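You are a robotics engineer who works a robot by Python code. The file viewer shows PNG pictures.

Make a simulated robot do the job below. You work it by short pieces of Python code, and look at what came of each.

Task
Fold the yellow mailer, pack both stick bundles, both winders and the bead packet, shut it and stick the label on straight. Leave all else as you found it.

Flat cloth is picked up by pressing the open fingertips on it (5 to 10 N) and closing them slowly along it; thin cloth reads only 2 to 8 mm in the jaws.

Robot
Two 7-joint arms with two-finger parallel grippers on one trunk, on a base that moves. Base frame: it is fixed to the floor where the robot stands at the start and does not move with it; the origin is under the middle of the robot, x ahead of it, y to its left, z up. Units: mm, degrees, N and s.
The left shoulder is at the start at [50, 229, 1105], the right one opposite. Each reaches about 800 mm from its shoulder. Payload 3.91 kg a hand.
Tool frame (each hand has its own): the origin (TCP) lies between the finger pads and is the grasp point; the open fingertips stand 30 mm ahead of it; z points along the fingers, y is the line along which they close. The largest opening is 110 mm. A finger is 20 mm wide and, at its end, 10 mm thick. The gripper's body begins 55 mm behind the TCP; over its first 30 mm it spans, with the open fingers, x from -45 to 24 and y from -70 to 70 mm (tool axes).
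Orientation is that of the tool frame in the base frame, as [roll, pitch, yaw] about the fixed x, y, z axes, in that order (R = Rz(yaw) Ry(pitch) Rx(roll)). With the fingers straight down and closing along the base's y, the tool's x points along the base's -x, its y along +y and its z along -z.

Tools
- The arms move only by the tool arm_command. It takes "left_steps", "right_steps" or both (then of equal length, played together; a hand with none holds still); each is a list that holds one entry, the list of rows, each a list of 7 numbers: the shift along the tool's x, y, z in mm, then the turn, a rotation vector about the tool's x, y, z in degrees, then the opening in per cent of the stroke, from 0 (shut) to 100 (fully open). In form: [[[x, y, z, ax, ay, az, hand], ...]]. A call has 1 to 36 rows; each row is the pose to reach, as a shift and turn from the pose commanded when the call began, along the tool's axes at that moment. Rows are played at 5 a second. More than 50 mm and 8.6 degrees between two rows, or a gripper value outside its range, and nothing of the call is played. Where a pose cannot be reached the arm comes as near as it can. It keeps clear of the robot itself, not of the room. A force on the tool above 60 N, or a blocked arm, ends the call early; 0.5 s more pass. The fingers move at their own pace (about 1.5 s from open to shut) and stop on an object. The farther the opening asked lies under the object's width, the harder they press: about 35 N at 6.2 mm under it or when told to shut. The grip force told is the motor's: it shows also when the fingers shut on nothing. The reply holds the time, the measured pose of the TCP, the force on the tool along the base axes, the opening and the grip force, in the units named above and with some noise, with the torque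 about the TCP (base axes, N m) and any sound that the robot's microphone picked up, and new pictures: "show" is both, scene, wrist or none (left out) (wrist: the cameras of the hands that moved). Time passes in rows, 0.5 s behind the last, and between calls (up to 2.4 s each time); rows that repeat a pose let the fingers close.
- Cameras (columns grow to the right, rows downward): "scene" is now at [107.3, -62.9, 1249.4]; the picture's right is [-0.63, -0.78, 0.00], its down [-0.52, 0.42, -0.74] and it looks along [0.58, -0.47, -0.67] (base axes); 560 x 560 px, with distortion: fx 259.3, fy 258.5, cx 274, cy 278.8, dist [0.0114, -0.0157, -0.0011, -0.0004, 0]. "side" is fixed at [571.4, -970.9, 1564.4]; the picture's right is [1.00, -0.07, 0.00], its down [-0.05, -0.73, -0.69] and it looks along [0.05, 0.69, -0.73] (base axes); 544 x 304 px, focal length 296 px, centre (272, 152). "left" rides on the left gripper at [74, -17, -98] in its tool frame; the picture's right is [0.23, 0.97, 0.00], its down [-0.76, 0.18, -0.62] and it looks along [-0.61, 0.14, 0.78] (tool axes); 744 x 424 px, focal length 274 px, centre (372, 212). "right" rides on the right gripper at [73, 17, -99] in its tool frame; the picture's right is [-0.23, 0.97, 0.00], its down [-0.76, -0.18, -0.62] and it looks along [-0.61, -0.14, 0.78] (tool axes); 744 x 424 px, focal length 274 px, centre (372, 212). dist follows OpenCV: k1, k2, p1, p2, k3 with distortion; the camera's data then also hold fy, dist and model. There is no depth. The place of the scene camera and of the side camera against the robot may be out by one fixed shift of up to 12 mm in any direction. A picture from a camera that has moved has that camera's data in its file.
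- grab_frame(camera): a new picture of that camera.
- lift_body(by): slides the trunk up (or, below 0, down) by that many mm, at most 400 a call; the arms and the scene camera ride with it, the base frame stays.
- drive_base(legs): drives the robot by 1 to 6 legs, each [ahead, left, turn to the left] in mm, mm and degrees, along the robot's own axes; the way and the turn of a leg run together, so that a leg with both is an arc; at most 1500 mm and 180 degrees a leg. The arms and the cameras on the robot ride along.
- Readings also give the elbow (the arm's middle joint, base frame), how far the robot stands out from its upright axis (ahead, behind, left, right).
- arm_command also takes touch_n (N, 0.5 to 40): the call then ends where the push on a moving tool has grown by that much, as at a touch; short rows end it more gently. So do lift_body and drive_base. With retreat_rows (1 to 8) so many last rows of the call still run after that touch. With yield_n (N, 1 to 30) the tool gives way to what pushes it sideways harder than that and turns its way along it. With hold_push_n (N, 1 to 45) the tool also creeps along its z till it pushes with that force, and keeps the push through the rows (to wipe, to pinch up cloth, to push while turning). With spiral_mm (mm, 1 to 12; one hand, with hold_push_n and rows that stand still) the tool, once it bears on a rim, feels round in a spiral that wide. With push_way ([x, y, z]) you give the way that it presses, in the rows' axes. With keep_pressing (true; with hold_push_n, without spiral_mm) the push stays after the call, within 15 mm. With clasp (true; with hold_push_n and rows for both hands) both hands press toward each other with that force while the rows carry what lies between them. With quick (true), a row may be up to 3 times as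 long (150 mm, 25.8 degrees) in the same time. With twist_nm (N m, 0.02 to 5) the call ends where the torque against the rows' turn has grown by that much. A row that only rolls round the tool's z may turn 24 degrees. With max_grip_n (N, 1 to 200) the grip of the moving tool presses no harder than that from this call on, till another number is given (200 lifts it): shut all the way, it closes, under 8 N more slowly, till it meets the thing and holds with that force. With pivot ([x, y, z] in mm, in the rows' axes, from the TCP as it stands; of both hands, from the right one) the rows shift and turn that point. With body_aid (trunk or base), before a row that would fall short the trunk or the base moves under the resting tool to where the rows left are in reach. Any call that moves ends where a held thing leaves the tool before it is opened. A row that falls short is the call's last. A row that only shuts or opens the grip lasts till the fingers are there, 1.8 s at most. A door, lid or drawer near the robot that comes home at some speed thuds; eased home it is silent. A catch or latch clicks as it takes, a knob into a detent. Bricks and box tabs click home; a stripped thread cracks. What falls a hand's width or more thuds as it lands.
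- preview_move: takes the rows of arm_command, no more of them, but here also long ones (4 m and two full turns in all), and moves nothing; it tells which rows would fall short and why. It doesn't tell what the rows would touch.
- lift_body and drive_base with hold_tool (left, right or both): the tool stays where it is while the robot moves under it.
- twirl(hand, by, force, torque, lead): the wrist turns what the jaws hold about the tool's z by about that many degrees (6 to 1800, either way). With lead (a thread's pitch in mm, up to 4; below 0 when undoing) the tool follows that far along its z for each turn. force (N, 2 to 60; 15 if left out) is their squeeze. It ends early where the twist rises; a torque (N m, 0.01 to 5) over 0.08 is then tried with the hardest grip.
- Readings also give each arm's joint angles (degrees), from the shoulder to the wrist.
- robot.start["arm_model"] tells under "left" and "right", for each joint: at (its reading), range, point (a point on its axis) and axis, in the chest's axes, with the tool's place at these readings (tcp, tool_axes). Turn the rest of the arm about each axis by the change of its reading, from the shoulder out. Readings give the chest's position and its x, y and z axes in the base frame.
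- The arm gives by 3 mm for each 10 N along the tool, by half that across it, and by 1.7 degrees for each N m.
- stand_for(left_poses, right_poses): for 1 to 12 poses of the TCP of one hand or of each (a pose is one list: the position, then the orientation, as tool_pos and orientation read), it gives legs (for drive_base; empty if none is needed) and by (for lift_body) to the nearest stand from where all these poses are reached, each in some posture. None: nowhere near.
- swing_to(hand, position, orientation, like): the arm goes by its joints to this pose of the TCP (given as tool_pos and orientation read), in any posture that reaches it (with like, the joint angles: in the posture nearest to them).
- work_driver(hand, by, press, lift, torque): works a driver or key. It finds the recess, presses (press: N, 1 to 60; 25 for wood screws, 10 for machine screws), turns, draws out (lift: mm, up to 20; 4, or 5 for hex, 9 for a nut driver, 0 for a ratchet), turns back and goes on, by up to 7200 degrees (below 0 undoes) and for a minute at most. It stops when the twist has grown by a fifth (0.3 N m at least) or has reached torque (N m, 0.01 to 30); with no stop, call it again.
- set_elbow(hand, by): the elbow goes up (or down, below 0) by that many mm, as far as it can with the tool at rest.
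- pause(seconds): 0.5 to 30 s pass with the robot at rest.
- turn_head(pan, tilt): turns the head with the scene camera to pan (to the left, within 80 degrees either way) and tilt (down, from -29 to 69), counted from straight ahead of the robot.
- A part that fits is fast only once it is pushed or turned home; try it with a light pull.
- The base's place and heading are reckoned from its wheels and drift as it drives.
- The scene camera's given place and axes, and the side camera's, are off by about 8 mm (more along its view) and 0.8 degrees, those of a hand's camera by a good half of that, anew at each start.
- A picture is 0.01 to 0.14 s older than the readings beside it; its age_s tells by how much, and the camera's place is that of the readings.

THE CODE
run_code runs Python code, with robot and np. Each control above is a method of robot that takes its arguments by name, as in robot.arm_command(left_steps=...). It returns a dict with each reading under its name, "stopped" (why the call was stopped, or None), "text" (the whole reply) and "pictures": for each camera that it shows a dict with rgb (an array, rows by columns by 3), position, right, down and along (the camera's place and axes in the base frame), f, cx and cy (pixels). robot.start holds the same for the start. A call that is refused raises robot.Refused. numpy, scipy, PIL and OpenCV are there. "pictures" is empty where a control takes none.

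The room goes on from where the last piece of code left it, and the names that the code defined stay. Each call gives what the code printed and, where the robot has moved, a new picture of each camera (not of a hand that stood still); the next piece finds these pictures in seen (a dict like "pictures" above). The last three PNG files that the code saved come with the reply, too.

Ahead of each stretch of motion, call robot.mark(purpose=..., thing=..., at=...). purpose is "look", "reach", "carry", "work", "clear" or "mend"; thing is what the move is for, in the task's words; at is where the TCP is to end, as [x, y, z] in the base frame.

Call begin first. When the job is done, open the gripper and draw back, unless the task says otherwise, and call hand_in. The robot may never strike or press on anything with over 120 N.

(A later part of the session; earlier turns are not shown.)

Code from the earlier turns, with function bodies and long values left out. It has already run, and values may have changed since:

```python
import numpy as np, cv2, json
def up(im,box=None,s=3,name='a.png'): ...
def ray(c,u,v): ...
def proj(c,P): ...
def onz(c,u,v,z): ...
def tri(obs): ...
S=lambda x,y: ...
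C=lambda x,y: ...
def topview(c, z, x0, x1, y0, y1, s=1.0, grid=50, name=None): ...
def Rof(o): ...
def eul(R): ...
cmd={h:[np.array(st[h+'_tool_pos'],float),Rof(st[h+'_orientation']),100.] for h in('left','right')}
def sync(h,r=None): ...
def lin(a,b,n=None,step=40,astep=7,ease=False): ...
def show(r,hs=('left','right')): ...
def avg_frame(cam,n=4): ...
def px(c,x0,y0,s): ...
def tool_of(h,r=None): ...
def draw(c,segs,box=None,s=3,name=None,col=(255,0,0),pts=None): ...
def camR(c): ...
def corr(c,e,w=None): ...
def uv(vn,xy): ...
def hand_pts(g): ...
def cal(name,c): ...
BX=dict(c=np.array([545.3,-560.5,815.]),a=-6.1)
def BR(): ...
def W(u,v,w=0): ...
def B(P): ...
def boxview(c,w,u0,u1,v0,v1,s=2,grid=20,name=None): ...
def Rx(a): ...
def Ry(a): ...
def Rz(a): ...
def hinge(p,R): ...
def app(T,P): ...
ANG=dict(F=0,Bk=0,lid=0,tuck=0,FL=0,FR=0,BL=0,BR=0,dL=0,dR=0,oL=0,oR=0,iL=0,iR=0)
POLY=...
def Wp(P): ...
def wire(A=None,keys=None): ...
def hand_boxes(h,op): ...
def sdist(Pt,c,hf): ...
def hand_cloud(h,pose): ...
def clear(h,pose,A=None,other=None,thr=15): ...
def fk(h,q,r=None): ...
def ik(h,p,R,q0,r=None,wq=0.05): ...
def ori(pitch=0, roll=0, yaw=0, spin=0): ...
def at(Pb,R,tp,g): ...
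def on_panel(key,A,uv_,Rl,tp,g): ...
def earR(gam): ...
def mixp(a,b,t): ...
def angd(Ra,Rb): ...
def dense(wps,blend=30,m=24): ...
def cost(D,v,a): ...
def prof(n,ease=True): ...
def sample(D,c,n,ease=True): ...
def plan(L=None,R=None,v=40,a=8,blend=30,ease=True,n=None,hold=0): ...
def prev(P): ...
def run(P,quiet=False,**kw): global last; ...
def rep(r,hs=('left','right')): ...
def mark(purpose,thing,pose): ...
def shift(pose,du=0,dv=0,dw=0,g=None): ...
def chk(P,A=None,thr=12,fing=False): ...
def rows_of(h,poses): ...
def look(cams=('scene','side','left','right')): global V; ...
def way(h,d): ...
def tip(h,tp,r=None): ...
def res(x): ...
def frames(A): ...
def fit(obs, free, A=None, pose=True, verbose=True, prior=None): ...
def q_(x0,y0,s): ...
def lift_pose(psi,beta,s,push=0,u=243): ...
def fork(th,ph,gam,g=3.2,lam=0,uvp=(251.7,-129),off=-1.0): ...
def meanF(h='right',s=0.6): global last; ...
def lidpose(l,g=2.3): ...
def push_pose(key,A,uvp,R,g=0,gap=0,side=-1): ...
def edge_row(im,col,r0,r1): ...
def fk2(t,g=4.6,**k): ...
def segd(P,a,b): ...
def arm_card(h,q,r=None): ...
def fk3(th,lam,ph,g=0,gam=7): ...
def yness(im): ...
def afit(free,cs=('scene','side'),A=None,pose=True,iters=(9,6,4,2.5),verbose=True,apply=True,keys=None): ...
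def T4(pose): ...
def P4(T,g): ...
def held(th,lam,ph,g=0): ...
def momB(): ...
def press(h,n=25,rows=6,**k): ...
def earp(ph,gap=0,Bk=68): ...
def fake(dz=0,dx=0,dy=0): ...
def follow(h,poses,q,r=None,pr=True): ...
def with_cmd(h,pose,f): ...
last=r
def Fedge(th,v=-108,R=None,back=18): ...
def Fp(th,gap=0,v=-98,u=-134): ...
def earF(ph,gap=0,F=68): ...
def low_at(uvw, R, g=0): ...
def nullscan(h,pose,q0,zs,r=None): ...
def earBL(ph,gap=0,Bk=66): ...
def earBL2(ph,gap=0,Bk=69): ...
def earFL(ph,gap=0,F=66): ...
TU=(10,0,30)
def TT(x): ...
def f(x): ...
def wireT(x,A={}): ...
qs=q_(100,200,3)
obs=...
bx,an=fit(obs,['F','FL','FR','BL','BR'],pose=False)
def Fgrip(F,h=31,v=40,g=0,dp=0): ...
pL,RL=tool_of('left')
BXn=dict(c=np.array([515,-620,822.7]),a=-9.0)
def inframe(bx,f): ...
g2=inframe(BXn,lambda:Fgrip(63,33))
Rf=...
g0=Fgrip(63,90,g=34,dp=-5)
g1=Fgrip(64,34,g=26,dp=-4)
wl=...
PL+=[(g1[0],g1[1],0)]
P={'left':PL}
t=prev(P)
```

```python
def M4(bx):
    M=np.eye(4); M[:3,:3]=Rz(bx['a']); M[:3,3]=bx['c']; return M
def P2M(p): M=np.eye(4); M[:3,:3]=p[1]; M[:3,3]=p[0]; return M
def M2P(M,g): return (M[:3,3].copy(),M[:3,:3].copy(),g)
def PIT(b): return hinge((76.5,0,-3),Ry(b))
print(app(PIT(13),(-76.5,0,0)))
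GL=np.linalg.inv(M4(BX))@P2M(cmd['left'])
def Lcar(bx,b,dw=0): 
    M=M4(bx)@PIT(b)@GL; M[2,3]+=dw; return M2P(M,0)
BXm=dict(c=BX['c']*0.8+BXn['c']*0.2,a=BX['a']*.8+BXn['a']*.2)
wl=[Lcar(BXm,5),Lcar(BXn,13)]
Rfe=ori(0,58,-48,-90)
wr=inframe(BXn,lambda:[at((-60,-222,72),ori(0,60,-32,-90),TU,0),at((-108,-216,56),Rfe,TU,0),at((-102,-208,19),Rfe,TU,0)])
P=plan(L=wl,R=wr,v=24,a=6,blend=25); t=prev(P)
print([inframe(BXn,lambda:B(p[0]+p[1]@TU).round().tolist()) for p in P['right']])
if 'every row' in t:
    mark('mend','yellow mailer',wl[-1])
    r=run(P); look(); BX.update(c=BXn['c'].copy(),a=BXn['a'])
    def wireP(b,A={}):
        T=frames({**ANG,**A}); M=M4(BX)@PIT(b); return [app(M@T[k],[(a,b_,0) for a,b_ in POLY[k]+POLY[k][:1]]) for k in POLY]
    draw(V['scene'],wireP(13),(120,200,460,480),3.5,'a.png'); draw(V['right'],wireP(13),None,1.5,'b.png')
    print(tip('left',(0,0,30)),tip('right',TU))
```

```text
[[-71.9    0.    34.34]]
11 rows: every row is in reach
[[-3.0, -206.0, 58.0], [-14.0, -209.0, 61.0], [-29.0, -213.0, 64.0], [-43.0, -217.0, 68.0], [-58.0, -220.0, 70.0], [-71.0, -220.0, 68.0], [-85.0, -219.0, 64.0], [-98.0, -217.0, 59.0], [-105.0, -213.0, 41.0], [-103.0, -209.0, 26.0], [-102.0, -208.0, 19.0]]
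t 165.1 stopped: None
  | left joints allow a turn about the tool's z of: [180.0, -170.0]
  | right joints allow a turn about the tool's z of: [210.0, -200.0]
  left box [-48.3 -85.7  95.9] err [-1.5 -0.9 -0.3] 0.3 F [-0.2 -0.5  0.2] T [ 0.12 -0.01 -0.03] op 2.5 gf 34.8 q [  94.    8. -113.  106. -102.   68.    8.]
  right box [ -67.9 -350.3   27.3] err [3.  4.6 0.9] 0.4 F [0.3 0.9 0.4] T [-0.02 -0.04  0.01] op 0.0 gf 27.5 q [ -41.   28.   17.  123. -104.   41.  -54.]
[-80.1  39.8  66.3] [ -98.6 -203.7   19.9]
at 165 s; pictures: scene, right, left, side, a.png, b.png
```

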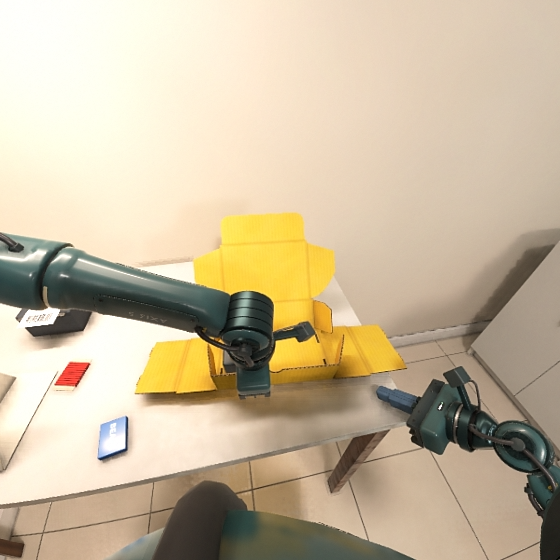

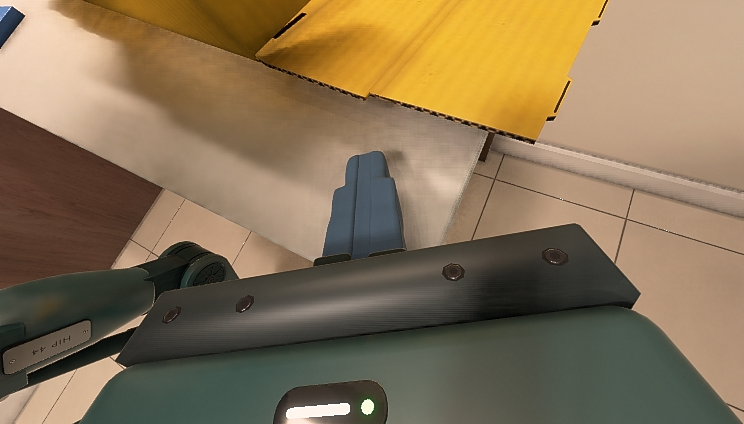

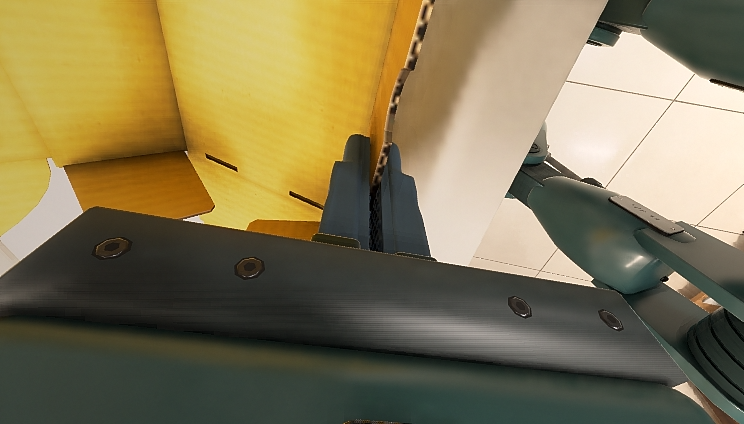

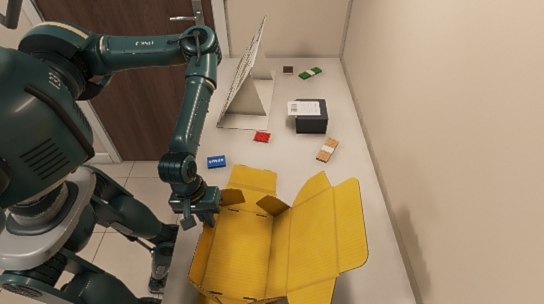

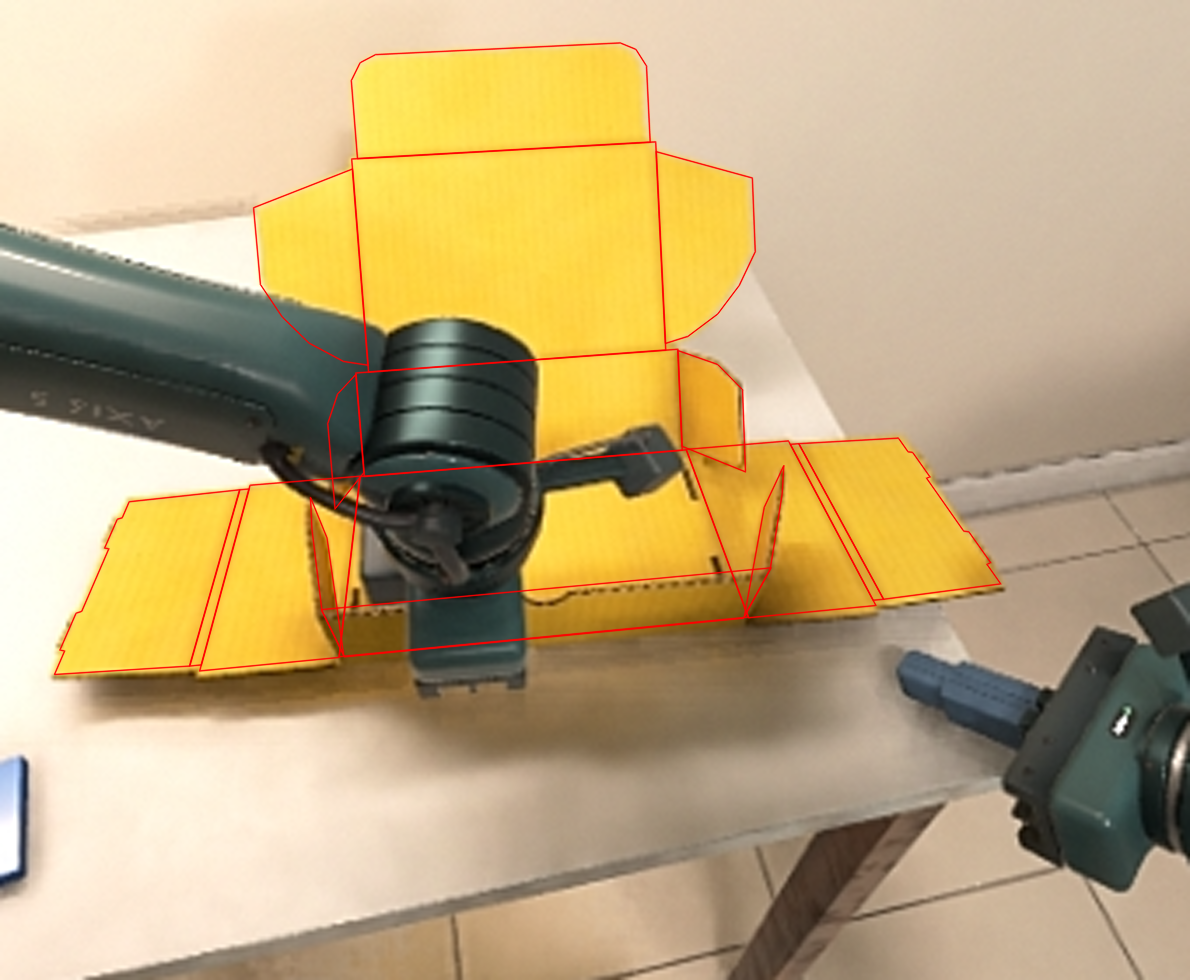

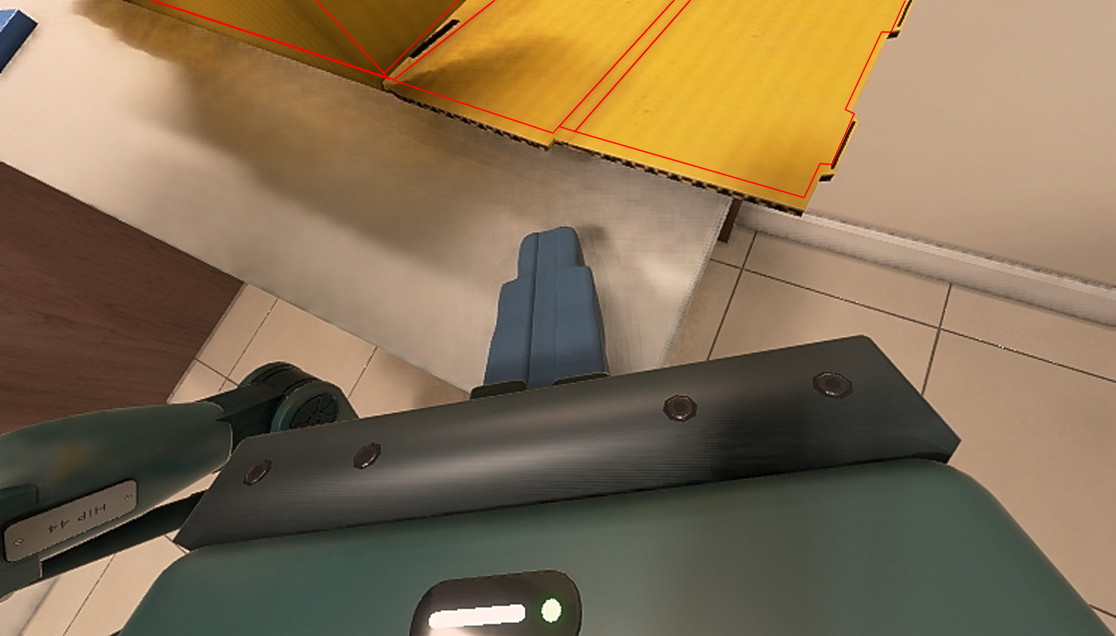

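```python
off=np.array([-2,-4,-1.])
def Rw(u,th,d,yaw,roll=58):
    c,s=np.cos(np.radians(th)),np.sin(np.radians(th))
    return at(np.array([u,-118-d*c-3*s,d*s-3*c])+off,ori(0,roll,yaw,-90),TU,0)
ent=at(np.array([-60,-163,20])+off,Rfe,TU,0)
PRa=plan(R=[ent],v=20,a=4)['right']
wr=[Rw(-57,36,54,-46),Rw(-54,55,60,-40),Rw(-52,75,63,-30),Rw(-50,97,64,-20)]
PRb=with_cmd('right',ent,lambda:plan(R=wr,v=12,a=4,blend=8)['right'])
Ldown=Lcar(BXn,0,-1)
PLb=plan(L=[Lcar(BXn,6),Ldown],n=5,blend=5)['left']
PR=PRa+PRb; PL=[tuple(cmd['left'])]*len(PRa)+PLb; PL+=[PL[-1]]*(len(PR)-len(PL))
P={'left':PL,'right':PR}; t=prev(P)
print([B(p[0]+p[1]@TU).round().tolist() for p in PR])
for th,p in zip((36,55,75,97),wr): print(th,clear('right',p,dict(oR=th,FR=max(66,th+10),BR=max(66,th+10)),Ldown,14))
if 'every row' in t:
    mark('work','yellow mailer: right side wall',wr[-1])
    r=run(P); look()
    ANG.update(oR=97,iR=0,FR=108,BR=108)
    afit(['Bk','lid'],keys=['base','oL','iL','lid','tuck','dL','dR'],iters=(8,6,4,2.5))
    draw(V['scene'],wire(),(120,200,460,480),3.5,'a.png'); draw(V['left'],wire(),None,1.5,'b.png')
    print(tip('left',(0,0,30)),tip('right',TU))
```

```text
14 rows: every row is in reach
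[[-95.0, -201.0, 19.0], [-82.0, -188.0, 19.0], [-69.0, -174.0, 19.0], [-62.0, -167.0, 19.0], [-61.0, -167.0, 21.0], [-60.0, -167.0, 26.0], [-58.0, -164.0, 36.0], [-56.0, -158.0, 46.0], [-55.0, -151.0, 52.0], [-54.0, -144.0, 57.0], [-54.0, -136.0, 60.0], [-53.0, -127.0, 61.0], [-52.0, -120.0, 62.0], [-52.0, -117.0, 63.0]]
36 ['f-1/oR 1', 'g-1/oR 3', 'f+1/oR 4', 'g+1/oR 4', 'f-1/sR 4', 'g-1/sR 5', 'f+1/sR 4', 'g+1/sR 5', 'body/iR 7']
55 ['f-1/oR 2']
75 ['f-1/oR 2']
97 ['f-1/oR 4']
t 168.6 stopped: None
  | left joints allow a turn about the tool's z of: [160.0, -190.0]
  | right joints allow a turn about the tool's z of: [230.0, -110.0]
  left box [-102.6   40.7   59.2] err [-1.1 -0.1  2.5] 1.1 F [1.3 1.7 6.1] T [ 0.01 -0.23  0.3 ] op 2.5 gf 35.0 q [  92.    3. -121.  113. -124.   70.   29.]
  right box [ -61.  -143.7   70.1] err [ 1.5  2.4 -0.2] 0.2 F [-0.5 -3.2 -1.7] T [-0.09  0.03  0.03] op 0.0 gf 27.1 q [-10.  40.  -1. 113. -93.  63. -60.]
shift [2.1 4.4] turn 1.38 {'Bk': 61.2, 'lid': -1.1} n 284 med 0.37
[-92.4  38.7  31.5] [ -55.5 -117.8   62.7]
at 169 s; pictures: scene, right, left, side, a.png, b.png
```

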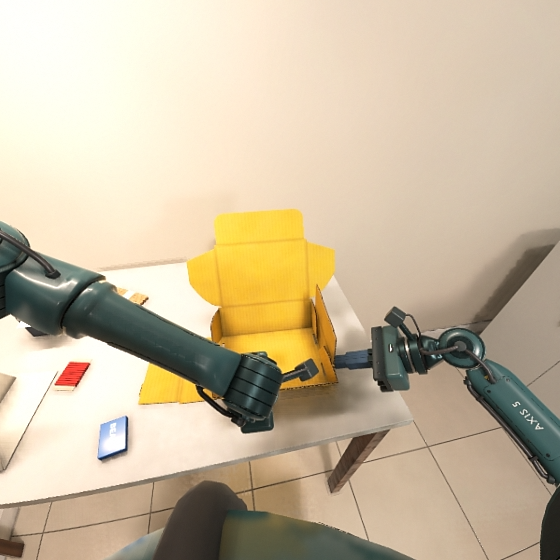

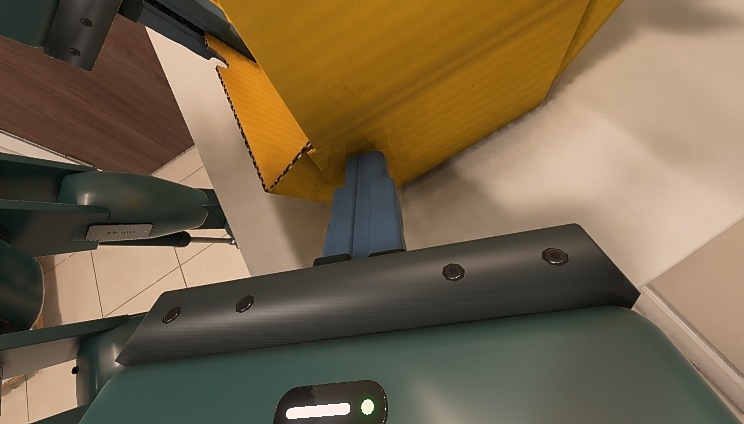

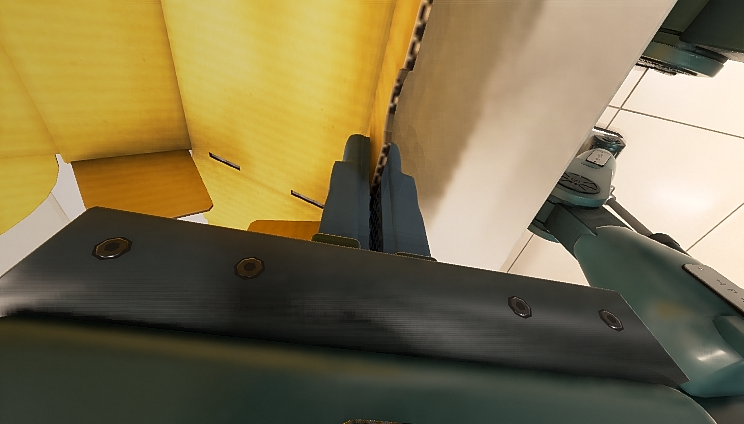

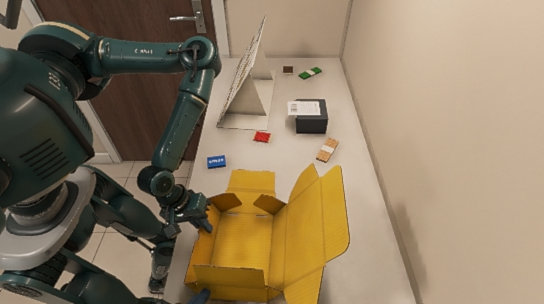

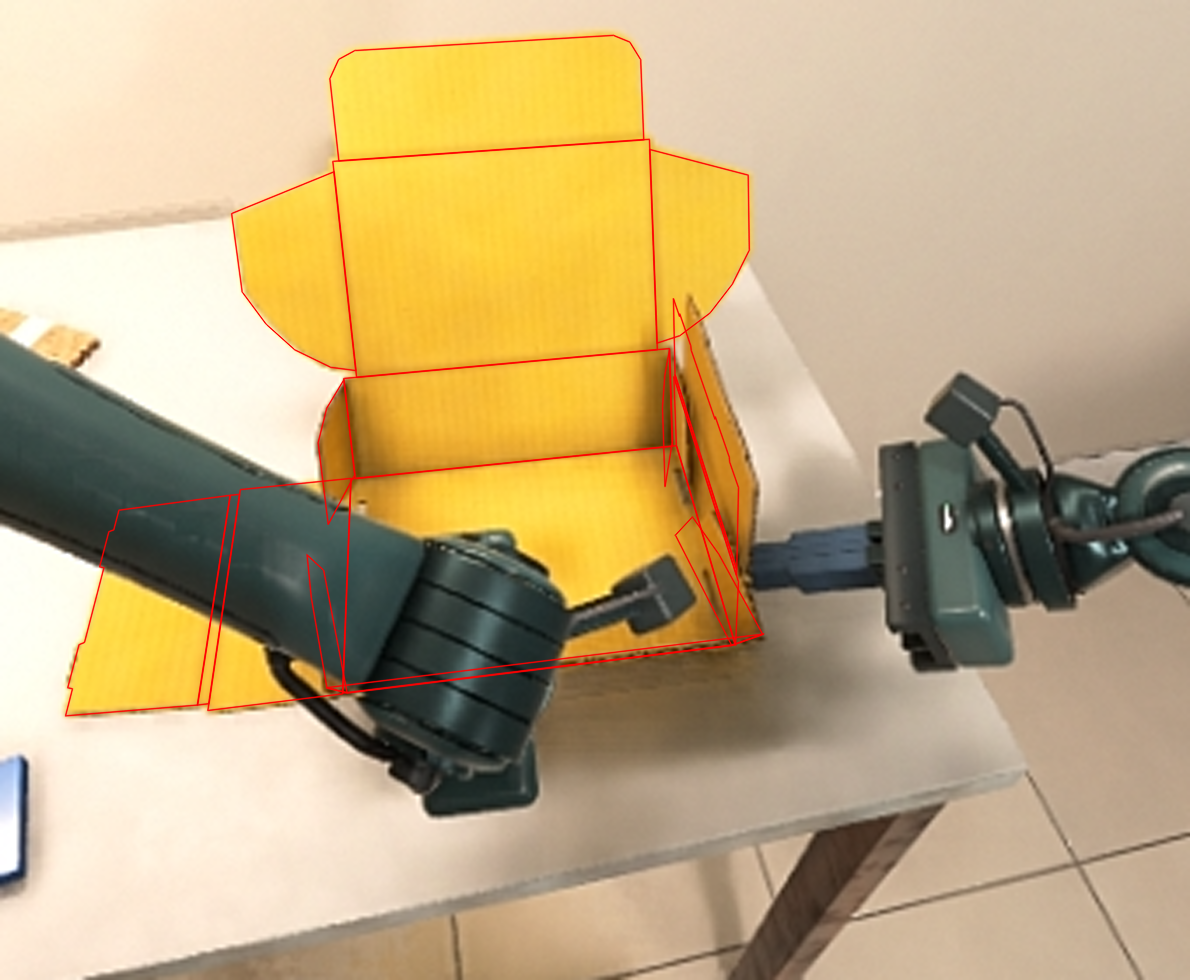

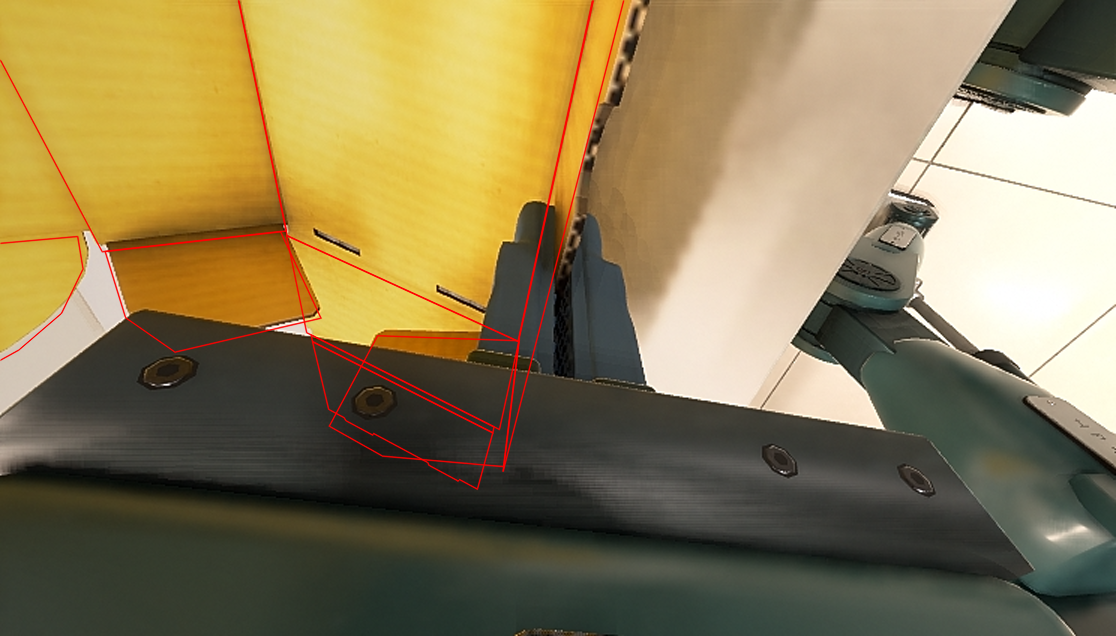

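```python
BX['c']=BX['c']*0.5+BXn['c']*0.5; BX['a']=BX['a']*0.5+BXn['a']*0.5   # it springs part of the way back once R eases off
off=np.array([-1.5,-3,-0.5])
wr=[Rw(-42,80,64,-16),Rw(-25,68,64,-12),Rw(-10,58,64,-8)]
PR=plan(R=wr,v=14,a=4,blend=8)['right']
Rq=ori(0,-90,0,90); TPq=(-10,0,-8)
hov=at((2,127,99),Rq,TPq,96/1.1)
Lc=tuple(cmd['left']); zL=Lc[1][:,2]
Lo=(Lc[0]+[0,0,1],Lc[1],24)
wl=[(Lc[0]-zL*58,Lc[1],30),at((-60,75,118),ori(0,-22,0,90),(0,0,30),50),at((-8,88,122),ori(0,-68,0,90),(0,0,30),80),hov]
PLm=with_cmd('left',Lo,lambda:plan(L=wl,v=26,a=8,blend=25)['left'])
PL=[Lc]*len(PR)+[Lo]+PLm; PRf=PR+[PR[-1]]*(len(PL)-len(PR))
P={'left':PL,'right':PRf}; prev(P)
A_=dict(oR=58,FR=74,BR=72,F=64,Bk=61)
for i,p in enumerate(PLm): print(i,B(p[0]+p[1]@[0,0,30]).round(),round(p[2]),clear('left',p,A_,PR[-1],12))
follow('left',PLm,np.array(last['left_joint angles']));
```

```text
24 rows: every row is in reach
0 [-95.  40.  40.] 25 []
1 [-103.   40.   59.] 27 []
2 [-107.   43.   83.] 31 []
3 [-95.  52.  94.] 37 []
4 [-81.  61. 103.] 42 []
5 [-68.  70. 112.] 47 []
6 [-55.  76. 118.] 53 []
7 [-46.  77. 118.] 58 []
8 [-37.  79. 118.] 63 []
9 [-28.  81. 119.] 68 []
10 [-19.  84. 120.] 73 []
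11 [-11.  87. 121.] 79 []
12 [ -5.  88. 118.] 82 []
13 [ -2.  88. 114.] 85 []
14 [  1.  89. 110.] 86 []
15 [  2.  89. 109.] 87 []
[-106.   40.   67.] [  93.    3. -120.  114. -122.   70.   28.] 0.0 elbow [ 452. -311. 1213.] [241, 241, 447]
[-114.   40.   87.] [  95.    4. -118.  117. -120.   72.   28.] 0.0 elbow [ 451. -309. 1225.] [247, 247, 450]
[-118.   44.  111.] [  98.    7. -115.  120. -116.   71.   26.] 0.0 elbow [ 451. -292. 1240.] [245, 245, 445]
[-102.   56.  122.] [  98.   15. -113.  119. -111.   64.   17.] 0.0 elbow [ 449. -246. 1241.] [222, 222, 416]
[-86.  68. 132.] [  97.   23. -111.  117. -103.   58.    5.] 0.0 elbow [ 443. -208. 1235.] [207, 207, 382]
[-69.  80. 141.] [  94.   29. -107.  113.  -92.   55.   -9.] 0.0 elbow [ 435. -178. 1223.] [196, 196, 346]
[-56.  89. 145.] [  91.   34. -104.  110.  -85.   52.  -20.] 0.0 elbow [ 425. -153. 1206.] [189, 182, 311]
[-46.  94. 143.] [  86.   38. -101.  108.  -81.   47.  -29.] 0.0 elbow [ 414. -132. 1186.] [186, 169, 280]
[-37.  99. 140.] [ 81.  41. -97. 106. -75.  43. -40.] 0.0 elbow [ 401. -116. 1164.] [187, 156, 252]
[-28. 104. 138.] [ 74.  44. -92. 103. -67.  41. -52.] 0.0 elbow [ 388. -105. 1139.] [188, 143, 227]
[-19. 109. 136.] [ 66.  45. -85.  99. -58.  42. -65.] 0.0 elbow [ 375.  -99. 1113.] [186, 129, 206]
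[-11. 114. 133.] [ 58.  44. -78.  95. -49.  44. -77.] 0.0 elbow [ 363. -100. 1086.] [184, 117, 192]
[ -5. 117. 127.] [ 51.  42. -71.  89. -41.  47. -88.] 0.0 elbow [ 352. -107. 1059.] [179, 109, 186]
[ -2. 118. 118.] [ 45.  39. -66.  84. -35.  52. -97.] 0.0 elbow [ 341. -118. 1033.] [174, 105, 186]
[  1. 119. 112.] [  41.   37.  -63.   79.  -31.   56. -103.] 0.0 elbow [ 336. -130. 1017.] [171, 105, 191]
[  2. 119. 109.] [  40.   35.  -61.   77.  -29.   58. -105.] 0.0 elbow [ 334. -135. 1011.] [170, 106, 193]
at 169 s; pictures: scene, side
```

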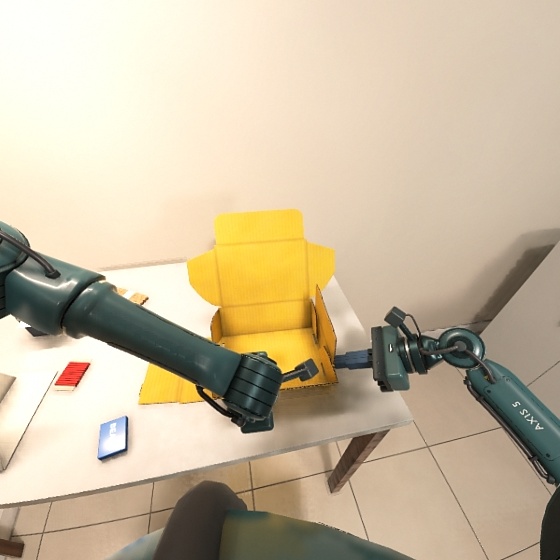

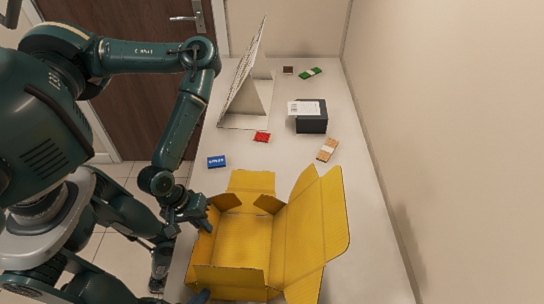

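```python
mark('reach','yellow mailer: left ears',hov)
r=run(P); look()
ANG.update(oR=58,iR=0,FR=74,BR=72,F=64)
afit(['Bk','lid','oR','iR'],keys=['base','oL','iL','oR','iR','lid','tuck','dL','dR'],iters=(8,6,4,2.5))
draw(V['scene'],wire(),(120,200,460,480),3.5,'a.png'); draw(V['left'],wire(),None,1.5,'b.png')
print(arm_card('left',r['left_joint angles']),tip('left',TPq),tip('right',TU))
```

```text
t 174.1 stopped: None
  | left joints allow a turn about the tool's z of: [80.0, -320.0]
  | right joints allow a turn about the tool's z of: [250.0, -90.0]
  left box [  1.  118.7 109.8] err [-1.  -0.3  0.8] 0.1 F [ 0.2 -0.3  0.9] T [-0.    0.01 -0.01] op 95.9 gf 0.0 q [  41.   36.  -64.   77.  -26.   58. -107.]
  right box [ -15.  -186.1   61.2] err [0.8 1.8 1.6] 0.2 F [-0.5  0.3 -0.9] T [ 0.01 -0.01 -0.02] op 0.0 gf 27.0 q [  8.  41.  -7.  92. -82.  78. -77.]
shift [-4.4  8.6] turn -3.13 {'Bk': 60.6, 'lid': -0.8, 'oR': 49.0, 'iR': 4.3} n 312 med 0.26
[170, 104, 193] [ -1.1 118.2  99.8] [   2.6 -164.4   53.8]
at 174 s; pictures: scene, right, left, side, a.png, b.png
```

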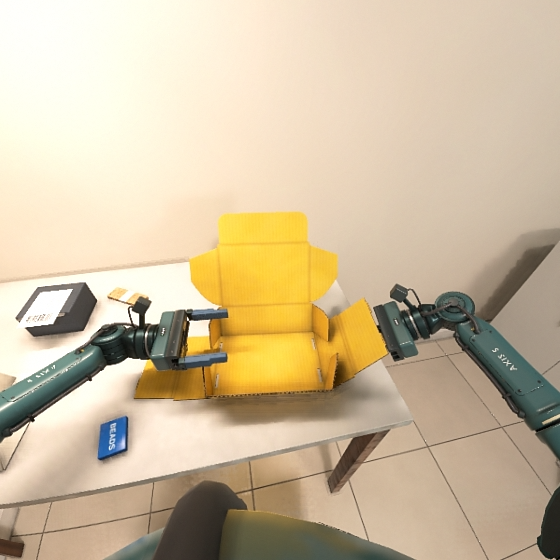

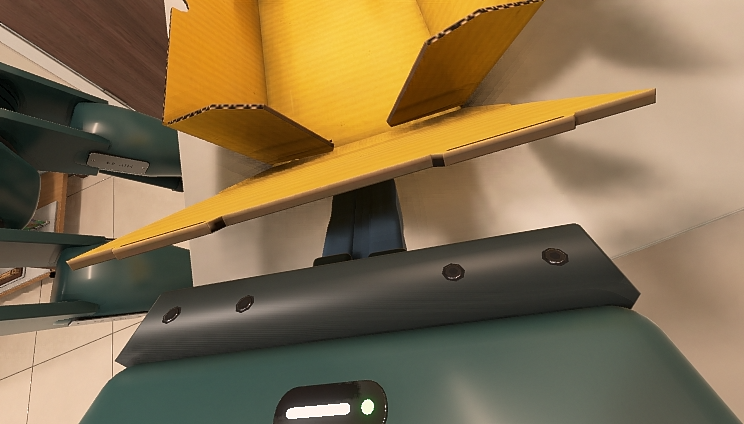

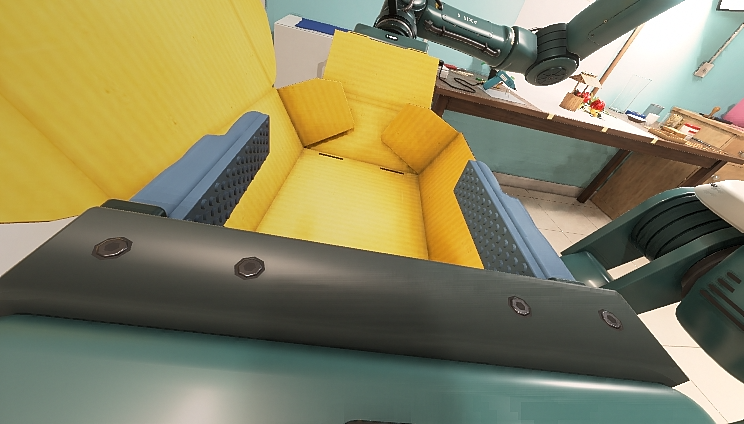

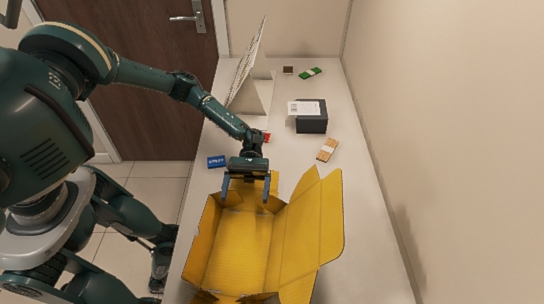

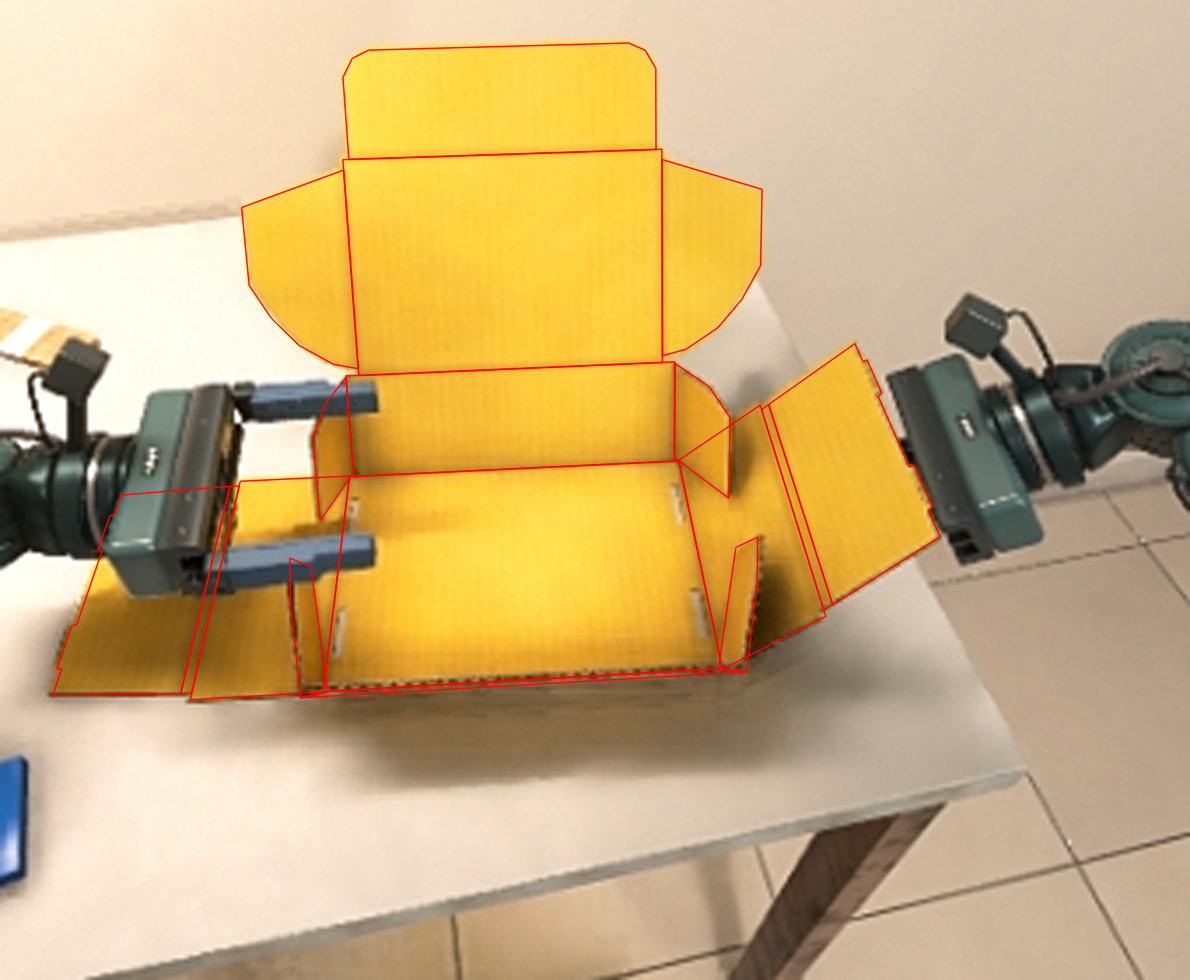

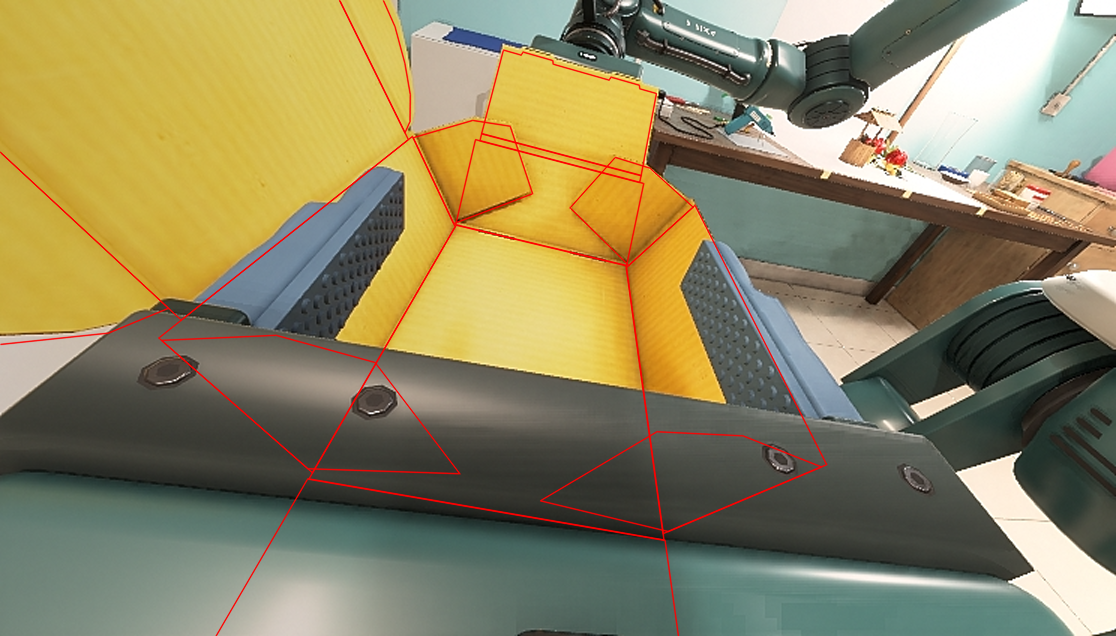

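```python
ANG.update(F=67)
Rq=ori(0,-90,0,90)
def Lq(u,v,w,op): return at((u,v,w),Rq,TPq,op/1.1)
seq=[Lq(1.5,124,94,93),Lq(3,127,86,92),Lq(3,127,79,92),Lq(2.5,127,77,90),Lq(2,126,76,84),Lq(1.5,125,75,76),Lq(1,123,73.5,67),Lq(.5,121,72,58),Lq(0,119,70,50),Lq(0,117,68,42),Lq(0,115,65,34),Lq(0,113,62,26),Lq(0,112,58,19),Lq(0,112,55,17)]
off=np.array([-1,-2,-1.])
Rc=tuple(cmd['right']); Rn=Rw(0,70,66,-6)
PR=[Rc]*4+plan(R=[Rn],n=len(seq)-4)['right']
P={'left':seq,'right':PR}; t=prev(P)
if 'every row' in t:
    mark('work','yellow mailer: long walls',seq[-1])
    r=run(P); look()
    ANG.update(oR=70,iR=4,FR=89,BR=89,F=90,Bk=90,FL=94,BL=94)
    afit(['Bk','lid','oR','iR'],keys=['base','oL','iL','oR','iR','lid','tuck','dL','dR'],iters=(8,6,4,2.5))
    draw(V['scene'],wire(),(120,180,460,460),3.5,'a.png'); draw(V['left'],wire(),None,1.5,'b.png'); draw(V['side'],wire(),(150,110,380,304),4.5,'c.png')
    print(arm_card('left',r['left_joint angles']),tip('left',TPq),tip('right',TU))
```

```text
14 rows: every row is in reach
t 178.8 stopped: None
  | left joints allow a turn about the tool's z of: [70.0, -320.0]
  | right joints allow a turn about the tool's z of: [250.0, -100.0]
  left box [  0.  102.6  76.7] err [ 0.  -1.4 11.7] 0.7 F [-2.1 -0.2 23. ] T [ 0.13  0.25 -0.08] op 16.1 gf 0.1 q [  41.   30.  -65.   66.  -27.   65. -111.]
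  right box [  -3.7 -172.7   67.6] err [0.5 3.2 0.2] 0.1 F [ 0.8 -1.5 -1.2] T [ 0.   -0.02 -0.01] op 0.0 gf 27.1 q [  7.  40.  -8.  96. -84.  75. -73.]
shift [-1.8  1. ] turn -0.47 {'Bk': 90.1, 'lid': -1.6, 'oR': 69.9, 'iR': -1.6} n 261 med 0.31
[164, 114, 214] [  0.9 109.5  66.6] [   2.4 -143.1   60.2]
at 179 s; pictures: scene, right, left, side, a.png, b.png, c.png
```

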